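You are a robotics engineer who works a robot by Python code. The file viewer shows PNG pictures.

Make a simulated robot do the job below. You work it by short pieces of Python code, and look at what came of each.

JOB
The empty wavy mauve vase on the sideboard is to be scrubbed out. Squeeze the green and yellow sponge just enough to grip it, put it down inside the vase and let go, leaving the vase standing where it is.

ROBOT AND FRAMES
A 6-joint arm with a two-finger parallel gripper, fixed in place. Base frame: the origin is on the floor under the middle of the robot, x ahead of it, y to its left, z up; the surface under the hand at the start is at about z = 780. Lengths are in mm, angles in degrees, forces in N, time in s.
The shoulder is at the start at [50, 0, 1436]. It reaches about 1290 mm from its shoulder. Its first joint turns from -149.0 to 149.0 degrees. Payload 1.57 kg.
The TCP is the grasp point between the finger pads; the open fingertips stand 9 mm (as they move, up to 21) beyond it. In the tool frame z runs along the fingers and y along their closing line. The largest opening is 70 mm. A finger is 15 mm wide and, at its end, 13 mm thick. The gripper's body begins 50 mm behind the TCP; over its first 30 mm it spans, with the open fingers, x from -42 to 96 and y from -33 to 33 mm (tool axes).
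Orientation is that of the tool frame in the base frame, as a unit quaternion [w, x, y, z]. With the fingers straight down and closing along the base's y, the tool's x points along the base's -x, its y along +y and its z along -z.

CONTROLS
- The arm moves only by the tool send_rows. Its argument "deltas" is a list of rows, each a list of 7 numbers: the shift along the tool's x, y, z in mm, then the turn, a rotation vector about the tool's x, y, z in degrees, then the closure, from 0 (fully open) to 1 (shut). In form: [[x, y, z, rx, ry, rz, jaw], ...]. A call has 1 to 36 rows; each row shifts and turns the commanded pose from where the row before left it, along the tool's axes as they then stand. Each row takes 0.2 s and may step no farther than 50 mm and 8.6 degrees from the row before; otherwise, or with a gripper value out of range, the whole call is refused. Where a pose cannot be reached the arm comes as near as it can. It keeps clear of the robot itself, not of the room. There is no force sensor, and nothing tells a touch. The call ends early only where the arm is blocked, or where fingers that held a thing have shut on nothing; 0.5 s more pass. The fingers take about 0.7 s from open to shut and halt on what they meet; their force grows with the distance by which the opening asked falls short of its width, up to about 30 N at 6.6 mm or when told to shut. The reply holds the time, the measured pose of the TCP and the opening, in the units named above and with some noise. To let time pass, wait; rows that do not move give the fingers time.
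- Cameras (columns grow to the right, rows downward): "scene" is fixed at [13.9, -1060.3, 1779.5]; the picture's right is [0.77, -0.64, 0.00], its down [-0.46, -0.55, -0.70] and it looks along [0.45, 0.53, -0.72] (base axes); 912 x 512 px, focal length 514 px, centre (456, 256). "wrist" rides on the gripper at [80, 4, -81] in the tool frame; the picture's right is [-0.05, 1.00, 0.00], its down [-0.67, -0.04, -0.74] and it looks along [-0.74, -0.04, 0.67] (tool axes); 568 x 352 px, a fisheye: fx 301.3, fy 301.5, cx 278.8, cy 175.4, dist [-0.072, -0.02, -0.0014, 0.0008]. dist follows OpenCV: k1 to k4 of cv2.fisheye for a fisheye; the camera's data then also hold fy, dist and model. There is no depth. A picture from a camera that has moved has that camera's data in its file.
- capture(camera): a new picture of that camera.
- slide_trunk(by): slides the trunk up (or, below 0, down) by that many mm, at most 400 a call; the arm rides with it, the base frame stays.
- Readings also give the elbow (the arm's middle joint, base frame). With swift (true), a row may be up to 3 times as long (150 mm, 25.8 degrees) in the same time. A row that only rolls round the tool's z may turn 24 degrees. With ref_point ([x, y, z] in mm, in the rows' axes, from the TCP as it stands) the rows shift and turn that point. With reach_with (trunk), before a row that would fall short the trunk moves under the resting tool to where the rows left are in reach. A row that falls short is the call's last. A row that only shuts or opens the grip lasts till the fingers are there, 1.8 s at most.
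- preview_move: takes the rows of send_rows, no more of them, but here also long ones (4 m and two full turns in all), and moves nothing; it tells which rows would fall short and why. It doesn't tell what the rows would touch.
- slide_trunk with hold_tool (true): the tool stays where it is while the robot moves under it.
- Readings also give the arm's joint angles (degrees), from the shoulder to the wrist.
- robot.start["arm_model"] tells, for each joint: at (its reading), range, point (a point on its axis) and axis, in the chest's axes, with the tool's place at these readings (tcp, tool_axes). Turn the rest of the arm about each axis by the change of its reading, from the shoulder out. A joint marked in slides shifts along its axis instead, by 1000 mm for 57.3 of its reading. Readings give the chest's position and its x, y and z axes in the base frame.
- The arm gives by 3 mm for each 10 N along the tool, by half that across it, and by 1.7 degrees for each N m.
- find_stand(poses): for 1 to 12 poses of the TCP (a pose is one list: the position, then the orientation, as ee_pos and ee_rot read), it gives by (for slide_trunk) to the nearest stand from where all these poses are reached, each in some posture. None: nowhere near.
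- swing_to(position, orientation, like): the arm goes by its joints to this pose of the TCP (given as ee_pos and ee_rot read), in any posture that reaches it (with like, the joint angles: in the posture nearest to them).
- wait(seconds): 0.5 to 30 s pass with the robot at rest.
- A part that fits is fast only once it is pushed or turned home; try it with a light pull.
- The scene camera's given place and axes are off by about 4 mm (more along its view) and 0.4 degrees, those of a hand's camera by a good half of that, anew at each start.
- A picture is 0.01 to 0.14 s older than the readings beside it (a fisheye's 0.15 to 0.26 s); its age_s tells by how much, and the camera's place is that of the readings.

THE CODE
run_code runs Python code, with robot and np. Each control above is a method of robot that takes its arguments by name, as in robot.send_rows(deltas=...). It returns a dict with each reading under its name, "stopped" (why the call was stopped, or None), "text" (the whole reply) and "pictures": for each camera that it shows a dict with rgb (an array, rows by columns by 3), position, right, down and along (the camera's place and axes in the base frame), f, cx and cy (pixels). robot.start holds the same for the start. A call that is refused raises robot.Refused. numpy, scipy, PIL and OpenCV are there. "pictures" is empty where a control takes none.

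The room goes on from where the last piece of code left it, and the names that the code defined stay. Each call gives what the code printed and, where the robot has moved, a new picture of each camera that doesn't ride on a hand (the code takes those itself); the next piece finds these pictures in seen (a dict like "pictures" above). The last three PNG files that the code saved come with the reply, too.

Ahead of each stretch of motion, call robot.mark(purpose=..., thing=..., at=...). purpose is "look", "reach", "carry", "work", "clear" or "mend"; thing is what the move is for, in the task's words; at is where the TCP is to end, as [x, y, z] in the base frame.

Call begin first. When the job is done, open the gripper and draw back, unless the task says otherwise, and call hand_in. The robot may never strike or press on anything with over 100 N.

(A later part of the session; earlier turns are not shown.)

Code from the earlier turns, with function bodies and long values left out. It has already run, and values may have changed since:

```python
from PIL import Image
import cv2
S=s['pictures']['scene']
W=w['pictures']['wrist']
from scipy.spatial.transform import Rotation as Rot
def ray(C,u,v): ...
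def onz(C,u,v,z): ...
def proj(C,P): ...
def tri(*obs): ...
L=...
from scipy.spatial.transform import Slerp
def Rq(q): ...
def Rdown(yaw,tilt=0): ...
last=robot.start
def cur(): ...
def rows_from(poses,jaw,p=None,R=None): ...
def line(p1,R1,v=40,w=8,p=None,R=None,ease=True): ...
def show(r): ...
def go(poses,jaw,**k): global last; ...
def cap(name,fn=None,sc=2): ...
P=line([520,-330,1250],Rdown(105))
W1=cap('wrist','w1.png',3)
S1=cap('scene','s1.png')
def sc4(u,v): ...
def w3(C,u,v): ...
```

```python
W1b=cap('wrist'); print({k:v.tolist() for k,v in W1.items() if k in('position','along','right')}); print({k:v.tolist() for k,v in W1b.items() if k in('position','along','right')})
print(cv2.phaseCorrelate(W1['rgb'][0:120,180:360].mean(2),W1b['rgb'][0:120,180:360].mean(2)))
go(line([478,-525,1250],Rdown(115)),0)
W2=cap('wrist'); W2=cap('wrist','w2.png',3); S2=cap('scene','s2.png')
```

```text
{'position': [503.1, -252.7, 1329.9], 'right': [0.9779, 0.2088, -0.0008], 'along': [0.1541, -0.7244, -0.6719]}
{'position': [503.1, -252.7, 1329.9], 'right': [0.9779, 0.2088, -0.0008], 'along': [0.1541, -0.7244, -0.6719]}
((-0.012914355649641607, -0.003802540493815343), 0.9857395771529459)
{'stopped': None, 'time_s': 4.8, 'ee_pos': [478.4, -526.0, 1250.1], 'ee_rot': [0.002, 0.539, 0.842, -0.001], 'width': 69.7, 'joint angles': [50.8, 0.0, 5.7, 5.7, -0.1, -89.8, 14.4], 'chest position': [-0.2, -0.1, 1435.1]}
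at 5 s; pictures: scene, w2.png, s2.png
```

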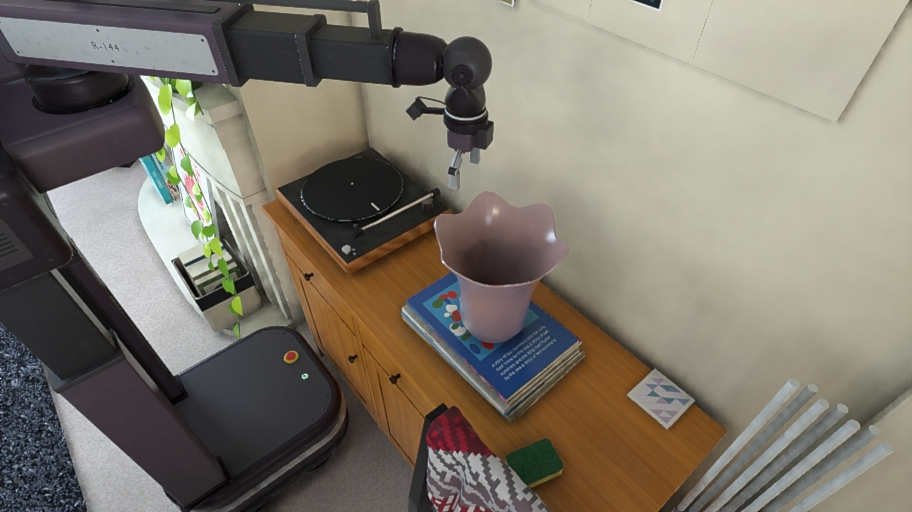

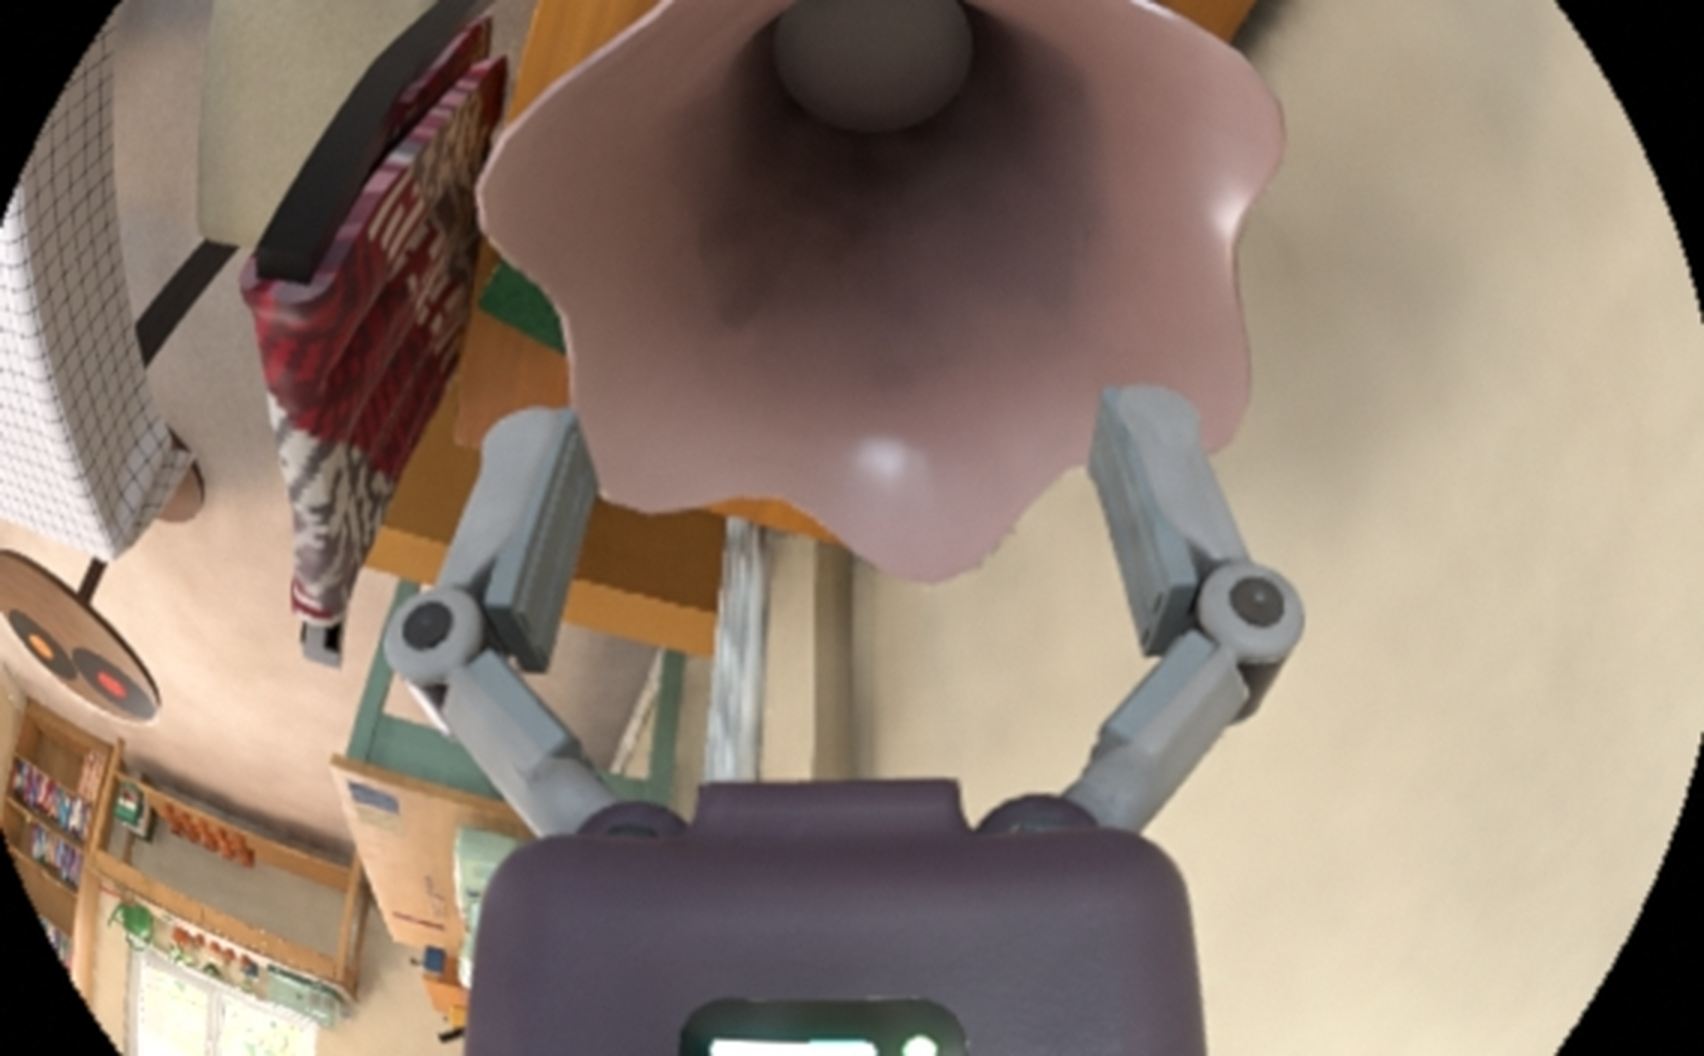

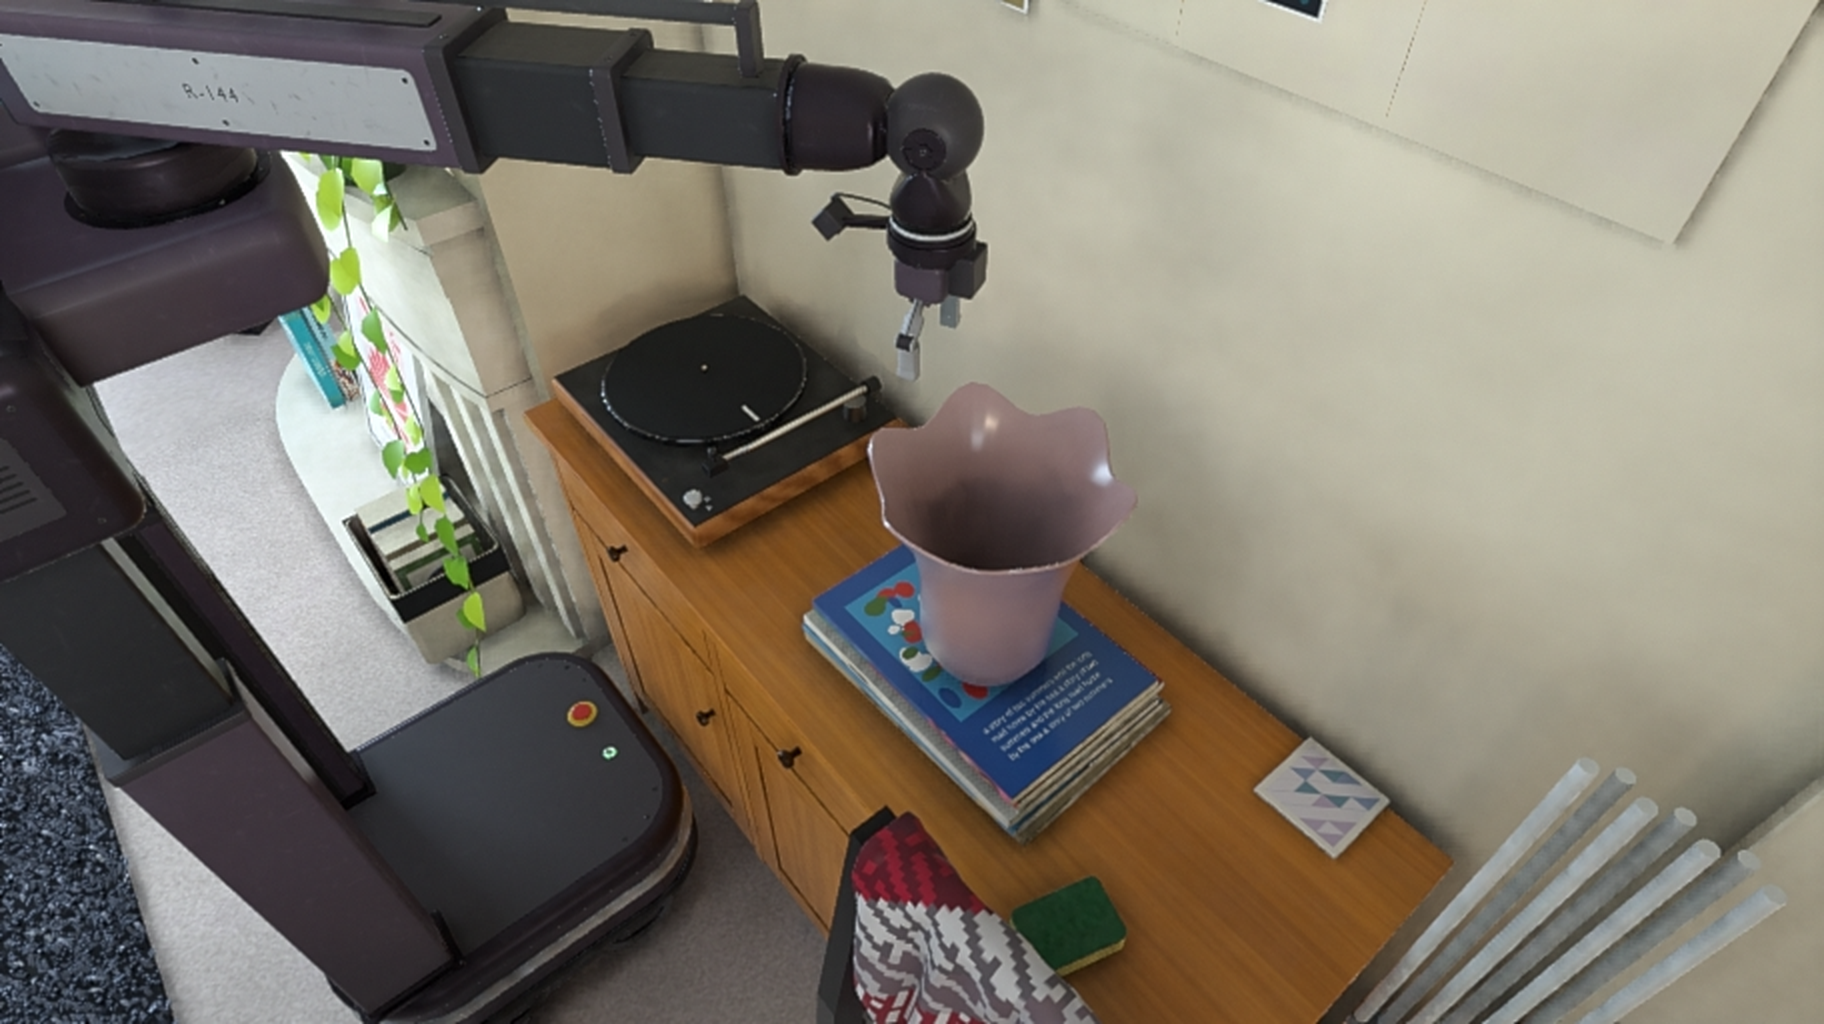

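```python
from scipy.optimize import least_squares
from scipy.interpolate import PchipInterpolator as PI
def corr(C,d):
    M=np.c_[C['right'],C['down'],C['along']]; U,_,Vt=np.linalg.svd(M); M=U@Vt
    M2=M@Rot.from_rotvec(d[3:6],degrees=True).as_matrix(); D=dict(C)
    D['position']=np.array(C['position'])+M@d[:3]; D['right'],D['down'],D['along']=M2.T; return D
f4=lambda L:np.array([(380+u/4-.5,160+v/4-.5) for u,v in L]); f3=lambda L:np.array(L)/3-.5; f6=lambda L:np.array(L)/6-.5; f2=lambda L:np.array(L)/2-.5
rim={'W2':f3([(660,3),(600,52),(540,97),(497,140),(478,190),(487,238),(520,270),(555,302),(569,350),(576,400),(610,502),(660,514),(710,505),(760,497),(810,514),(850,550),(890,574),(930,582),(975,568),(1010,528),(1050,487),(1085,466),(1230,443),(1250,390),(1246,330),(1238,270),(1248,212),(1276,170),(1284,130),(1268,85),(1230,45),(1180,12)]),
'S':f4([(430,125),(470,140),(510,175),(555,191),(600,182),(650,175),(685,197),(697,250),(706,305),(735,328),(753,358),(735,395),(700,430),(650,470),(600,492),(550,502),(490,507),(430,503),(380,492),(330,468),(285,438),(250,410),(243,365),(230,310),(216,260),(228,226),(260,216),(310,217),(345,195),(385,150)]),
'W1':f3([(600,460),(660,448),(720,443),(780,447),(840,468),(900,497),(945,523),(965,560),(985,620),(999,670),(990,703),(950,709),(895,712),(872,740),(850,770),(745,762),(700,738),(660,746),(610,760)])}
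sil={'S':f4(L),'W1':f3([(590,432),(612,392),(630,345),(648,298),(675,264),(715,243),(760,236),(800,245),(840,275),(865,315),(876,370),(881,420),(890,465)]),
'W':f6([(215,68),(243,130),(240,210),(205,295),(140,378),(70,460)])}
flo=f3([(775,45),(785,85),(820,118),(872,131),(920,119),(958,85),(972,45),(962,12),(785,12)])
bookpts=[{'S':f4([(105,562)])[0],'W1':f3((612,44))},{'S':f4([(168,575)])[0],'W1':f3((644,97))},{'S':f4([(288,540)])[0],'W1':f3((756,149))},{'S':f4([(229,575)])[0],'W1':f3((683,138))},{'S':f4([(299,665)])[0],'W1':f3((652,241))},
{'W':f6((356,128)),'W1':f3((852,153))},{'W':f6((414,230)),'W1':f3((948,146))},{'W':f6((281,76)),'W1':f3((766,193))},{'W':f6((305,210)),'W1':f3((873,215))},{'S':f4([(637,628)])[0],'W':f6((143,387))},{'S':f4([(795,715)])[0],'W':f6((70,478))}]
base={'S':S,'W':W,'W1':W1,'W2':W2}
known=[('S',f2((935,122)),[478.4,-526,1435.2]),('S',f2((823,33)),[519.6,-330.5,1435.2])]
zk=np.array([0,15,40,80,130,170,205,235])
th=np.linspace(0,2*np.pi,721)
def cams(x):
    D={'S':corr(S,x[0:6])}
    for i,k in enumerate(['W','W1','W2']): D[k]=corr(corr(base[k],x[6:12]),np.r_[0,0,0,x[12+3*i:15+3*i]])
    return D
def pl_dist(pts,curve):
    a=curve[:-1][None];d=np.diff(curve,axis=0)[None];q=pts[:,None]-a
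    t=np.clip((q*d).sum(2)/(d*d).sum(2),0,1); e=q-t[...,None]*d; n=np.linalg.norm(e,axis=2); i=n.argmin(1); k=np.arange(len(pts))
    return n[k,i]*np.sign(d[0,i,0]*q[k,i,1]-d[0,i,1]*q[k,i,0])
def rimc(v):
    c=np.cos(6*(th-np.radians(v[7]))); r=v[3]+v[4]*c
    return np.c_[v[0]+r*np.cos(th),v[1]+r*np.sin(th),v[5]+v[6]*c]
def res(x,parts=False):
    D=cams(x); v=x[21:31]; rk=x[31:39]; out={}
    out['prior']=np.r_[x[0:3]/[4,4,7],x[3:6]/.4,x[6:9]/2.5,x[9:12]/.25,x[12:21]/.2]*.6
    rc=rimc(v)
    for k in rim: out['rim'+k]=pl_dist(rim[k],proj(D[k],rc))*.6
    zz=np.linspace(0,235,200); rr=PI(zk,rk)(zz)
    for k in sil:
        e=[]
        for u,w_ in sil[k]:
            o,r=ray(D[k],u,w_); P=o+np.outer((zz+v[2]-o[2])/r[2],r); e.append((np.hypot(P[:,0]-v[0],P[:,1]-v[1])-rr).min()/2)
        out['sil'+k]=np.array(e)
    out['sm']=np.diff(np.diff(rk)/np.diff(zk))*1.0
    out['flo']=pl_dist(flo,proj(D['W2'],np.c_[v[0]+v[8]*np.cos(th),v[1]+v[8]*np.sin(th),th*0+v[9]]))
    e=[]
    for b in bookpts:
        P=np.mean([onz(D[k],*b[k],v[2]) for k in b],0)
        for k in b: e+=list(proj(D[k],P)[0]-b[k])
    out['book']=np.array(e)
    out['known']=np.concatenate([proj(D[k],P)[0]-uv for k,uv,P in known])
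    return out if parts else np.concatenate(list(out.values()))
x0=np.r_[np.zeros(21),525,-578,848,120,6,1105,12,0,45,860,50,62,72,75,75,78,88,105]
sol=least_squares(res,x0,loss='soft_l1',diff_step=None,x_scale=1.0); X=sol.x
np.set_printoptions(precision=2)
print(X[:6],X[6:12],X[12:21]);print(X[21:31]);print(X[31:])
print({k:round(float(np.sqrt((e**2).mean())),2) for k,e in res(X,True).items()})
D=cams(X)
print('post a',tri((D['S'],*f4([(180,1028)])[0]),(D['W1'],*f3((313,545))),(D['W2'],*f3((256,255)))))
print('post b',tri((D['S'],*f4([(253,972)])[0]),(D['W2'],*f3((308,262)))))
print('post c',tri((D['S'],*f4([(272,993)])[0]),(D['W2'],*f3((308,282)))))
print('blanket',tri((D['S'],*f4([(305,987)])[0]),(D['W2'],*f3((328,290)))))
print('sideboard edge',[onz(D['W1'],*f3(p),780) for p in [(505,5),(492,200),(497,400)]],onz(D['W2'],*f3((456,443)),780),onz(D['S'],262,207,780))
```

```text
[-2.05 11.15  5.67  0.21 -0.06 -0.1 ] [-1.79 -0.46 -2.1   0.11 -0.05 -0.06] [ 0.    0.02 -0.13  0.06 -0.    0.02  0.01 -0.05  0.07]
[ 517.56 -580.68  849.27  119.5     8.11 1103.96   11.54    0.05   52.73
  854.21]
[ 58.11  67.21  72.82  73.16  76.83  82.54  92.29 108.62]
{'prior': 0.44, 'rimW2': 0.34, 'rimS': 0.23, 'rimW1': 0.33, 'silS': 0.5, 'silW1': 0.32, 'silW': 0.24, 'sm': 0.22, 'flo': 0.35, 'book': 0.3, 'known': 1.36}
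post a (array([ 227.9, -723.8,  981.6]), [2.0, 2.5, 3.7])
post b (array([ 265.1, -723.1,  984.4]), [0.6, 0.6])
post c (array([ 265.3, -735.7,  984.5]), [0.8, 0.8])
blanket (array([ 277.8, -740.8,  981.7]), [0.0, 0.0])
sideboard edge [array([ 315.79, -404.22,  780.  ]), array([ 314.55, -557.05,  780.  ]), array([ 315.41, -747.59,  780.  ])] [  315.54 -1045.89   780.  ] [316.78 201.92 780.  ]
at 5 s; pictures: none, as the robot has not moved
```

```python
Sc=D['S']; V=X[21:31].copy(); RK=X[31:39].copy()
az=np.radians(-50.82); ea=np.array([np.cos(az),np.sin(az),0]); en=np.array([-np.sin(az),np.cos(az),0]); O=np.array([50,0,1435.2])
def sect(u,v):
    o,r=ray(Sc,u/2-.5,v/2-.5); o=o-O
    n0,z0=o@en,o[2]; k=r[2]/(r@en); t=-n0/(r@en)
    return round((o+r*t)@ea), round(z0-k*n0,1), round(k,3)   # z = c + k*n
for nm,u,vs in [('third',700,(56,84,161)),('second',540,(25,62,162)),('collar2',615,(30,68,172)),('main',350,(2,48,160)),('collar3',792,(55,174)),('cone',830,(66,170)),('carrier',700,(0,22))]:
    print(nm,[sect(u,v) for v in vs])
f12=lambda L:np.array([(490+u/12-.5,425+v/12-.5) for u,v in L])
for z in (805,810,815):
    E=np.array([onz(Sc,*p,z) for p in f12([(230,345),(640,163),(720,185),(865,435),(470,697),(850,527),(215,440)])])
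    a=(E[1]-E[0])+(E[5]-E[4]);a/=np.linalg.norm(a);n=np.array([-a[1],a[0],0]); print(z,np.degrees(np.arctan2(a[1],a[0])),E@a,E@n)
for dz in (30,50,60,70,80,100):
    print(dz,robot.preview_move(deltas=[[0,0,dz,0,0,0,0]])['text'])
Image.fromarray(S2['rgb']).crop((200,0,520,200)).resize((1600,1000),Image.LANCZOS).save('h.png')
```

```text
third [(507, np.float64(36.0), np.float64(-0.422)), (504, np.float64(15.7), np.float64(-0.451)), (495, np.float64(-44.5), np.float64(-0.537))]
second [(389, np.float64(48.9), np.float64(-0.404)), (381, np.float64(22.0), np.float64(-0.442)), (359, np.float64(-58.5), np.float64(-0.557))]
collar2 [(446, np.float64(49.5), np.float64(-0.403)), (440, np.float64(22.2), np.float64(-0.442)), (422, np.float64(-60.8), np.float64(-0.56))]
main [(241, np.float64(54.6), np.float64(-0.396)), (226, np.float64(20.5), np.float64(-0.444)), (186, np.float64(-73.5), np.float64(-0.578))]
collar3 [(576, np.float64(41.9), np.float64(-0.414)), (568, np.float64(-47.9), np.float64(-0.542))]
cone [(603, np.float64(36.4), np.float64(-0.422)), (598, np.float64(-41.7), np.float64(-0.533))]
carrier [(513, np.float64(74.2), np.float64(-0.368)), (511, np.float64(59.5), np.float64(-0.389))]
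805 -16.63099285599151 [569.58 644.48 654.51 654.67 578.12 644.95 560.44] [-673.04 -672.49 -680.81 -725.14 -736.09 -736.63 -685.62]
810 -16.630992855991494 [568.25 642.76 652.74 652.9  576.75 643.23 559.16] [-674.81 -674.27 -682.55 -726.64 -737.54 -738.08 -687.33]
815 -16.630992855991483 [566.92 641.04 650.97 651.12 575.37 641.51 557.87] [-676.59 -676.05 -684.28 -728.15 -738.99 -739.52 -689.04]
30 would fall short: row 1 (row 1: the arm can't take that pose from this posture; short by 30.0 mm and 0.0 degrees; no clear posture reaches the last pose from here; with reach_with the robot looks for a place from which the rows are in reach)
50 would fall short: row 1 (row 1: the arm can't take that pose from this posture; short by 50.0 mm and 0.0 degrees; the last pose is in reach with the trunk moved by -50.0 mm; with reach_with the robot looks for a place from which the rows are in reach)
60 would fall short: row 1 (row 1: the arm can't take that pose from this posture; short by 60.0 mm and 0.0 degrees; no clear posture reaches the last pose from here; with reach_with the robot looks for a place from which the rows are in reach)
70 would fall short: row 1 (row 1: the arm can't take that pose from this posture; short by 70.0 mm and 0.0 degrees; no clear posture reaches the last pose from here; with reach_with the robot looks for a place from which the rows are in reach)
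80 would fall short: row 1 (row 1: the arm can't take that pose from this posture; short by 80.0 mm and 0.0 degrees; no clear posture reaches the last pose from here; with reach_with the robot looks for a place from which the rows are in reach)
100 would fall short: row 1 (row 1: the arm can't take that pose from this posture; short by 100.0 mm and 0.0 degrees; the last pose is in reach with the trunk moved by -100.0 mm; with reach_with the robot looks for a place from which the rows are in reach)
at 5 s; pictures: scene, h.png
```

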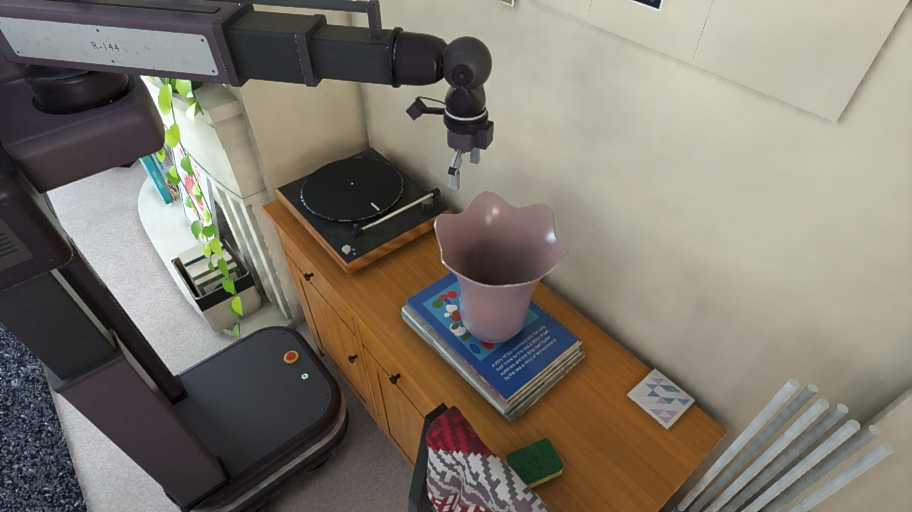

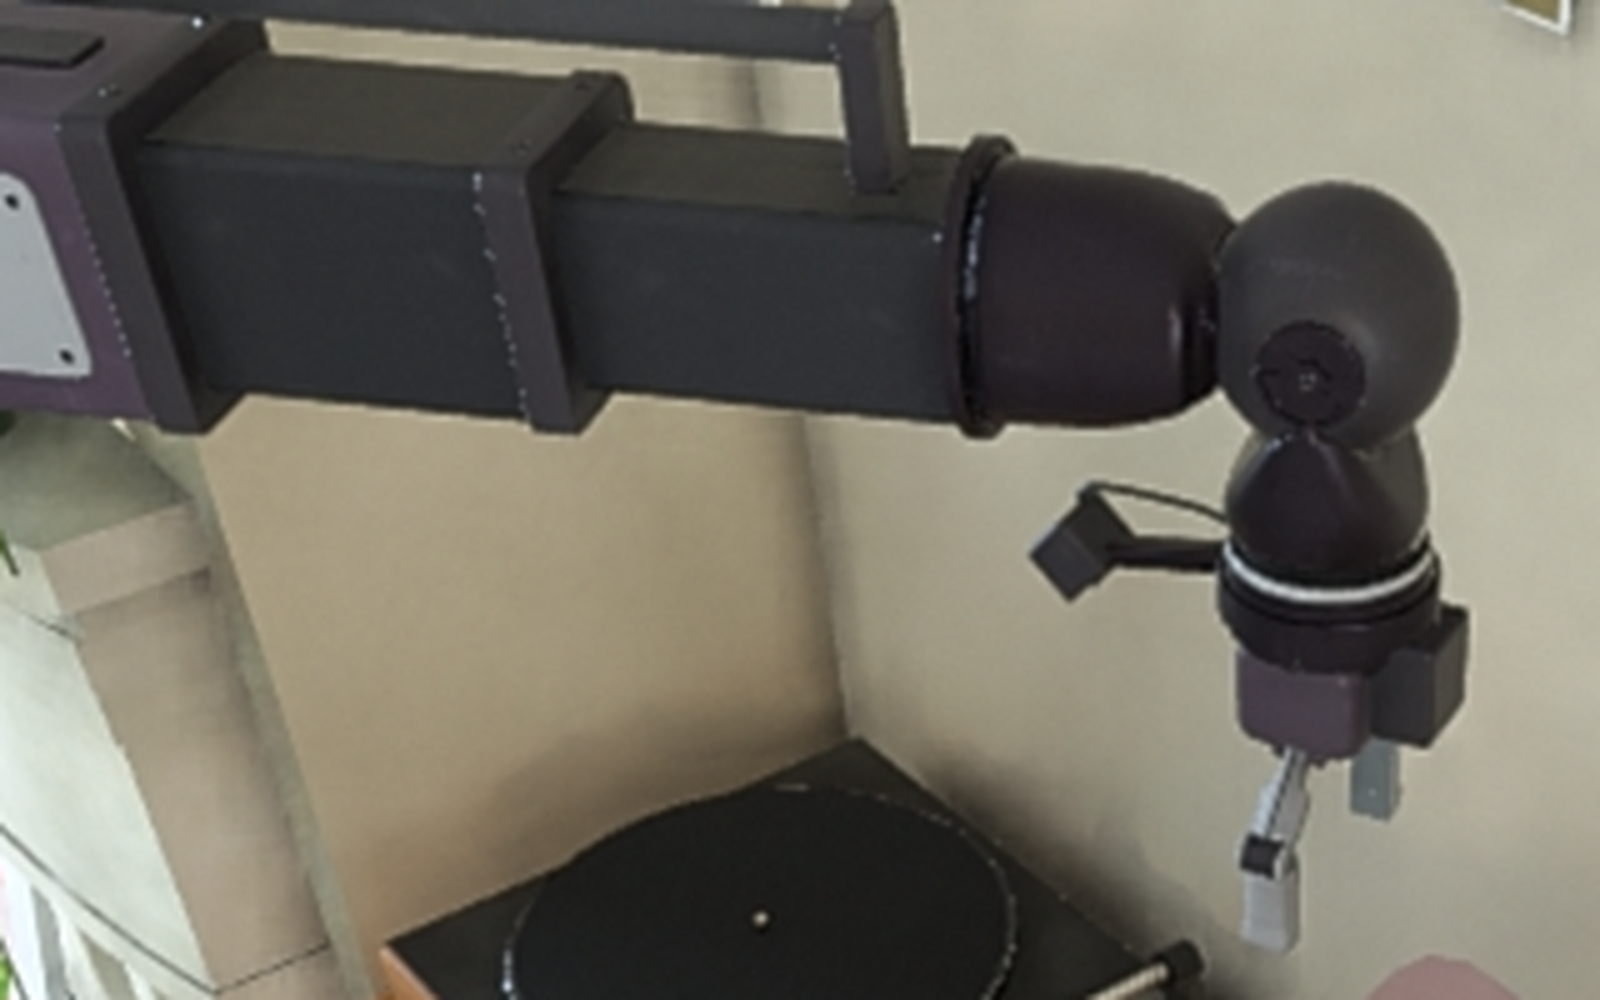

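```python
LW=185.1
def wrist_now():
    p,R=cur(); w=p-R.apply([0,0,LW]); w[2]=last['chest position'][2]+0.1; return w
def wline(wxy,R1,**k):
    w=wrist_now(); _,R=cur()
    return [(p+r.apply([0,0,LW]),r) for p,r in line([wxy[0],wxy[1],w[2]],R1,p=w,R=R,**k)]
def pol(azd,r): return np.array([50+r*np.cos(np.radians(azd)),r*np.sin(np.radians(azd))])
P=wline(pol(-65.5,985),Rdown(163.4,25))
print(P[-1][0],P[-1][1].as_matrix(),len(P))
t=robot.preview_move(deltas=rows_from(P,0))['text'];print(t)
if 'every row' in t:
    robot.mark(purpose='reach',thing='green and yellow sponge',at=[412,-860,801])
    go(P,0); W3=cap('wrist'); W3=cap('wrist','w3.png',3); S3=cap('scene','s3.png'); r3=last
```

```text
[ 383.51 -873.96 1267.44] [[-0.87  0.29 -0.41]
 [ 0.26  0.96  0.12]
 [ 0.42 -0.   -0.91]] 11
every row is in reach
{'stopped': None, 'time_s': 7.5, 'ee_pos': [384.4, -872.8, 1267.4], 'ee_rot': [-0.215, 0.14, 0.966, 0.032], 'width': 69.7, 'joint angles': [65.4, 0.0, 14.5, 14.5, -19.4, -106.2, -51.8], 'chest position': [-0.1, -0.1, 1435.1]}
at 7 s; pictures: scene, w3.png, s3.png
```

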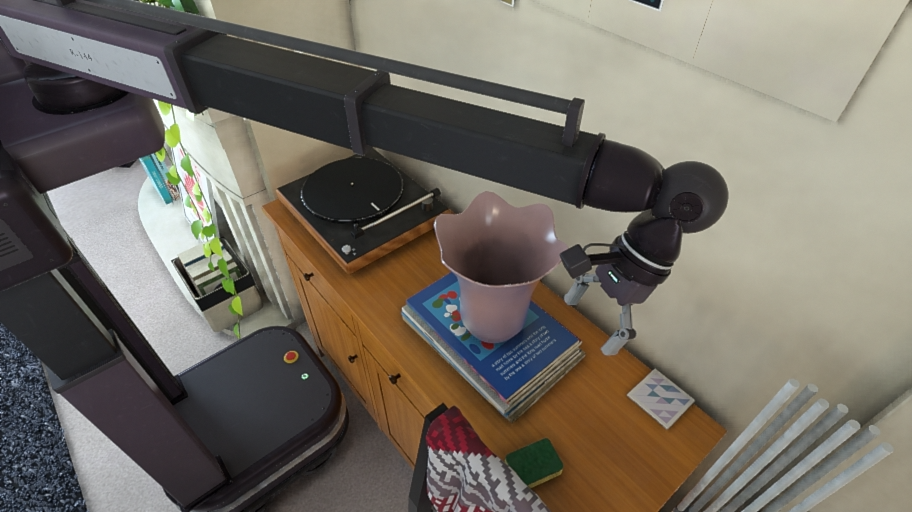

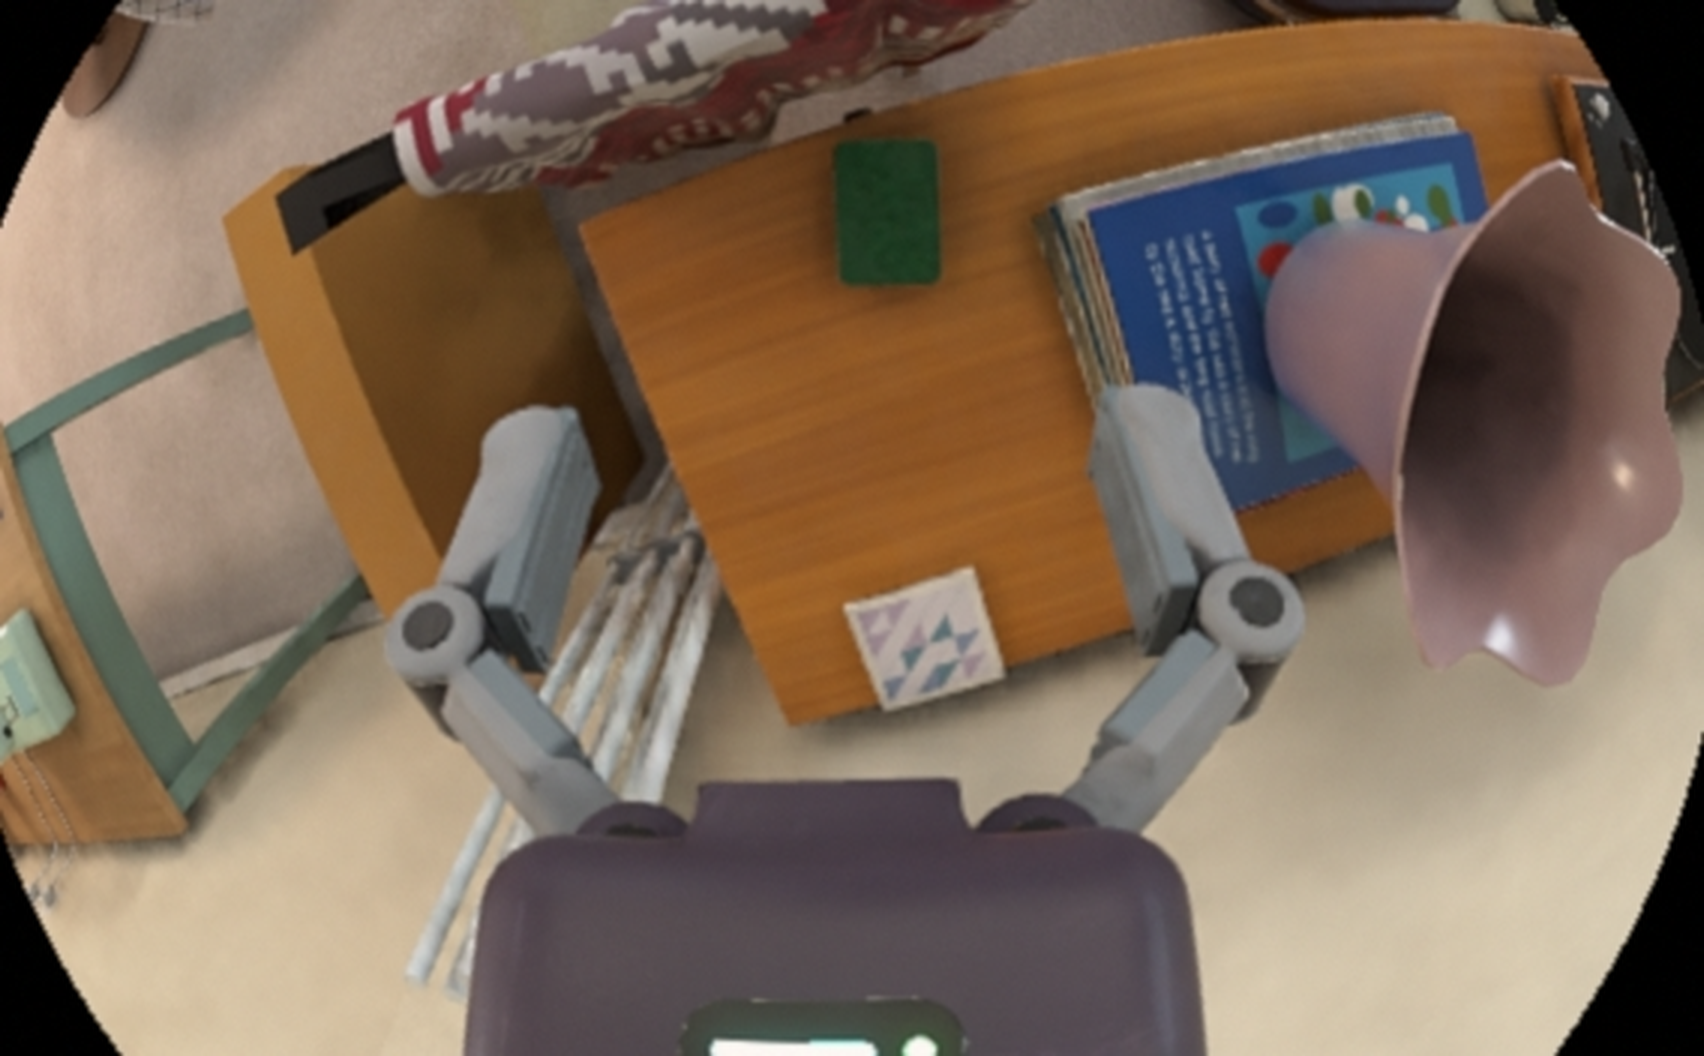

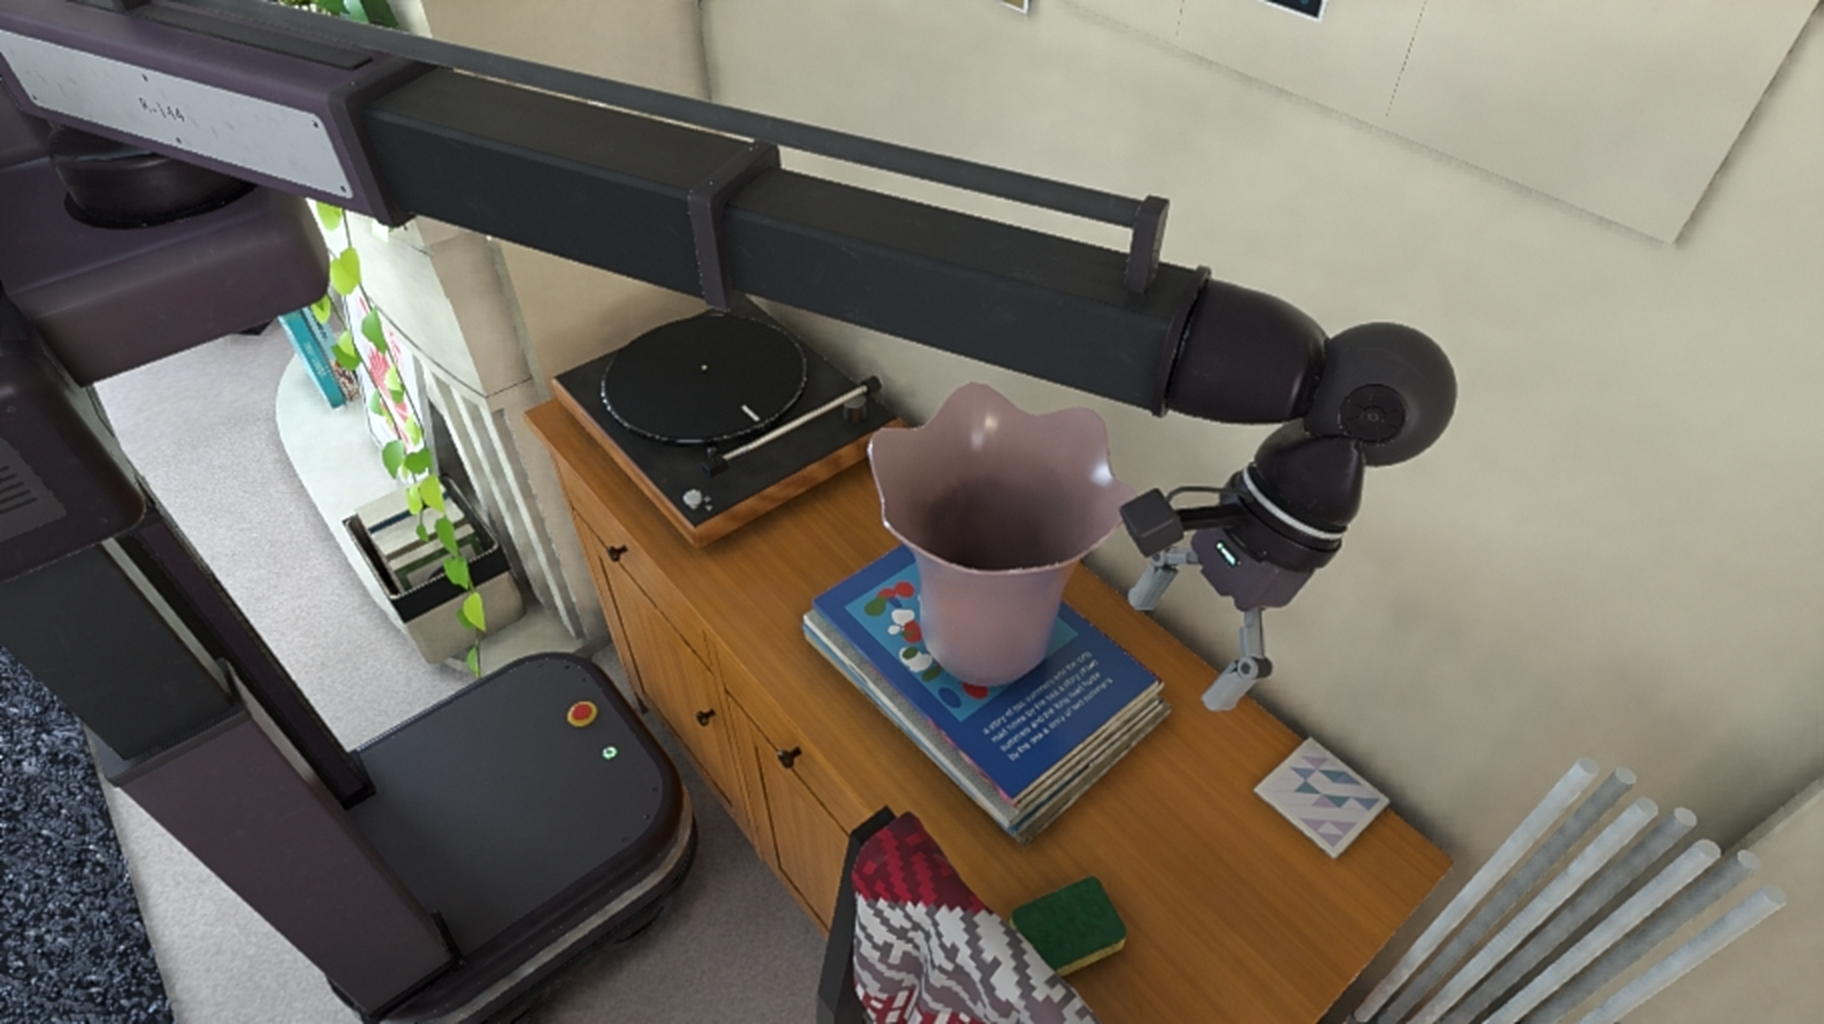

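```python
base['W3']=W3
rim['W3']=f3([(1562,161),(1530,178),(1490,212),(1455,258),(1428,320),(1410,390),(1398,460),(1395,520),(1400,590),(1415,648),(1438,670),(1482,648),(1520,672),(1555,686),(1585,660),(1603,600),(1628,560),(1668,535),(1682,490),(1668,410),(1678,330),(1670,268),(1635,237),(1598,210)])
sil['W3']=f3([(1440,232),(1400,228),(1360,223),(1315,232),(1280,268),(1266,320),(1282,380),(1320,425),(1355,465),(1385,500)])
bookpts+= [{'S':f4([(505,958)])[0],'W3':f3((1090,211))},{'S':f4([(403,803)])[0],'W3':f3((1233,207))},{'S':f4([(380,756)])[0],'W3':f3((1279,214))},{'W1':f3((612,44)),'W3':f3((1471,133))},{'W1':f3((644,97)),'W3':f3((1454,163))}]
known+=[('S',f2((1383,394)),wrist_now())]
def cams(x):
    D={'S':corr(S,x[0:6])}
    for i,k in enumerate(['W','W1','W2']): D[k]=corr(corr(base[k],x[6:12]),np.r_[0,0,0,x[12+3*i:15+3*i]])
    D['W3']=corr(corr(W3,x[6:12]),np.r_[0,0,0,x[39:42]])
    return D
sol=least_squares(res,np.r_[X,0,0,0],loss='soft_l1'); X=sol.x
print(X[:6],X[6:12],X[12:21]);print(X[21:31]);print(X[31:])
print({k:round(float(np.sqrt((e**2).mean())),2) for k,e in res(X,True).items()}, res(X,True)['known'])
D=cams(X); Sc=D['S']; V=X[21:31].copy(); RK=X[31:39].copy()
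print('board corner',tri((Sc,*f2((1453,863))),(D['W3'],*f3((790,727)))))
print('coaster',tri((Sc,*f4([(987,940)])[0]),(D['W3'],*f3((973,567)))))
print('sponge corners',tri((Sc,*f12([(692,140)])[0]),(D['W3'],*f3((942,284)))),tri((Sc,*f12([(903,503)])[0]),(D['W3'],*f3((839,285)))))
print([onz(D['W3'],*f3(p),810) for p in [(942,284),(839,285),(835,140),(938,139)]])
for z in (980,850,700): print('blanket',z,[onz(D['W3'],*f3(p),z)[:2] for p in [(600,185),(765,140),(800,98),(900,68),(1020,10)]])
ua=np.array([np.cos(np.radians(-16.6)),np.sin(np.radians(-16.6))])
for b in (33,35,36,37,39):
    wxy=np.array([378.5,-850])+ua*(37+LW*np.sin(np.radians(b)))
    print(b,wxy,robot.preview_move(deltas=rows_from(wline(wxy,Rdown(163.4,b)),0))['text'])
```

```text
[-3.14  5.06 11.2   0.02  0.01 -0.14] [ 0.5  -1.1  -2.85  0.07  0.   -0.16] [-0.05  0.04 -0.22  0.07 -0.05 -0.    0.03  0.01  0.09]
[ 519.52 -578.28  850.51  119.11    8.04 1104.87   11.54    0.14   52.51
  856.33]
[ 57.85  66.57  71.79  72.96  76.63  82.75  90.48 108.51  -0.11   0.03
   0.06]
{'prior': 0.39, 'rimW2': 0.34, 'rimS': 0.26, 'rimW1': 0.34, 'rimW3': 0.4, 'silS': 0.56, 'silW1': 0.38, 'silW': 0.16, 'silW3': 0.81, 'sm': 0.23, 'flo': 0.35, 'book': 0.3, 'known': 1.46} [ 0.74  2.83 -1.48 -1.4  -0.33 -0.23]
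board corner (array([  734.2, -1046. ,   781.9]), [1.8, 1.8])
coaster (array([ 639.3, -868.6,  790.1]), [0.4, 0.4])
sponge corners (array([ 433.7, -831.3,  814.9]), [0.9, 0.9]) (array([ 414. , -892.6,  819. ]), [0.6, 0.6])
[array([ 434.96, -831.85,  810.  ]), array([ 415.46, -893.67,  810.  ]), array([ 325.86, -865.42,  810.  ]), array([ 344.8 , -804.69,  810.  ])]
blanket 980 [array([ 313.15, -967.54]), array([ 321.96, -891.37]), array([ 308.85, -870.77]), array([ 309.38, -825.38]), array([ 296.65, -764.93])]
blanket 850 [array([  301.94, -1003.84]), array([ 313.64, -902.67]), array([ 296.24, -875.3 ]), array([ 296.93, -815.  ]), array([ 280.02, -734.71])]
blanket 700 [array([  289.01, -1045.74]), array([ 304.05, -915.7 ]), array([ 281.68, -880.52]), array([ 282.57, -803.02]), array([ 260.84, -699.83])]
33 [ 510.57 -889.37] every row is in reach
35 [ 515.7 -890.9] every row is in reach
36 [ 518.22 -891.65] every row is in reach
37 [ 520.71 -892.39] every row is in reach
39 [ 525.59 -893.85] every row is in reach
at 7 s; pictures: scene
```

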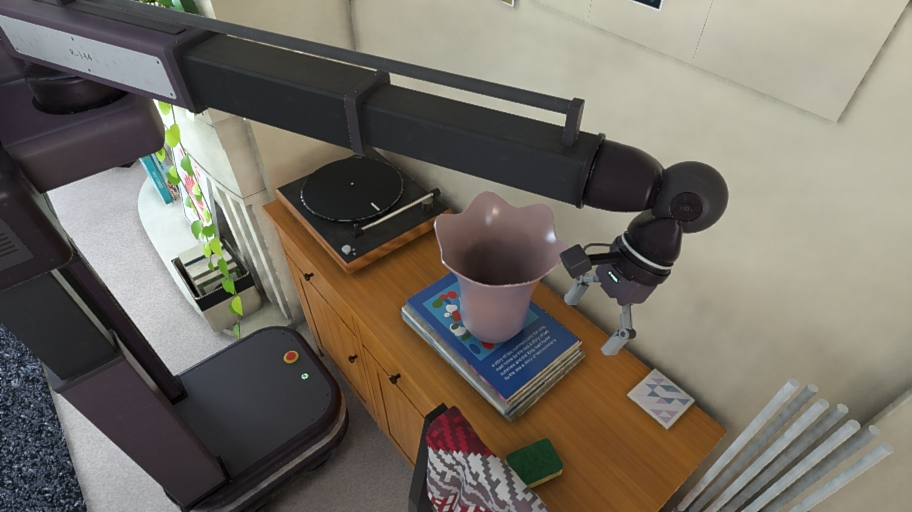

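```python
robot.mark(purpose='reach',thing='green and yellow sponge',at=[413,-859,806])
last=robot.slide_trunk(by=-400); show(last); r4=last
W4=cap('wrist'); W4=cap('wrist','w4.png',3); S4=cap('scene','s4.png')
```

```text
{'stopped': None, 'time_s': 12.4, 'ee_pos': [384.0, -873.8, 866.6], 'ee_rot': [-0.215, 0.14, 0.966, 0.031], 'width': 69.7, 'joint angles': [65.4, 0.0, 14.5, 14.5, -19.4, -106.2, -51.7], 'chest position': [-1.4, 0.4, 1034.8]}
at 12 s; pictures: scene, w4.png, s4.png
```

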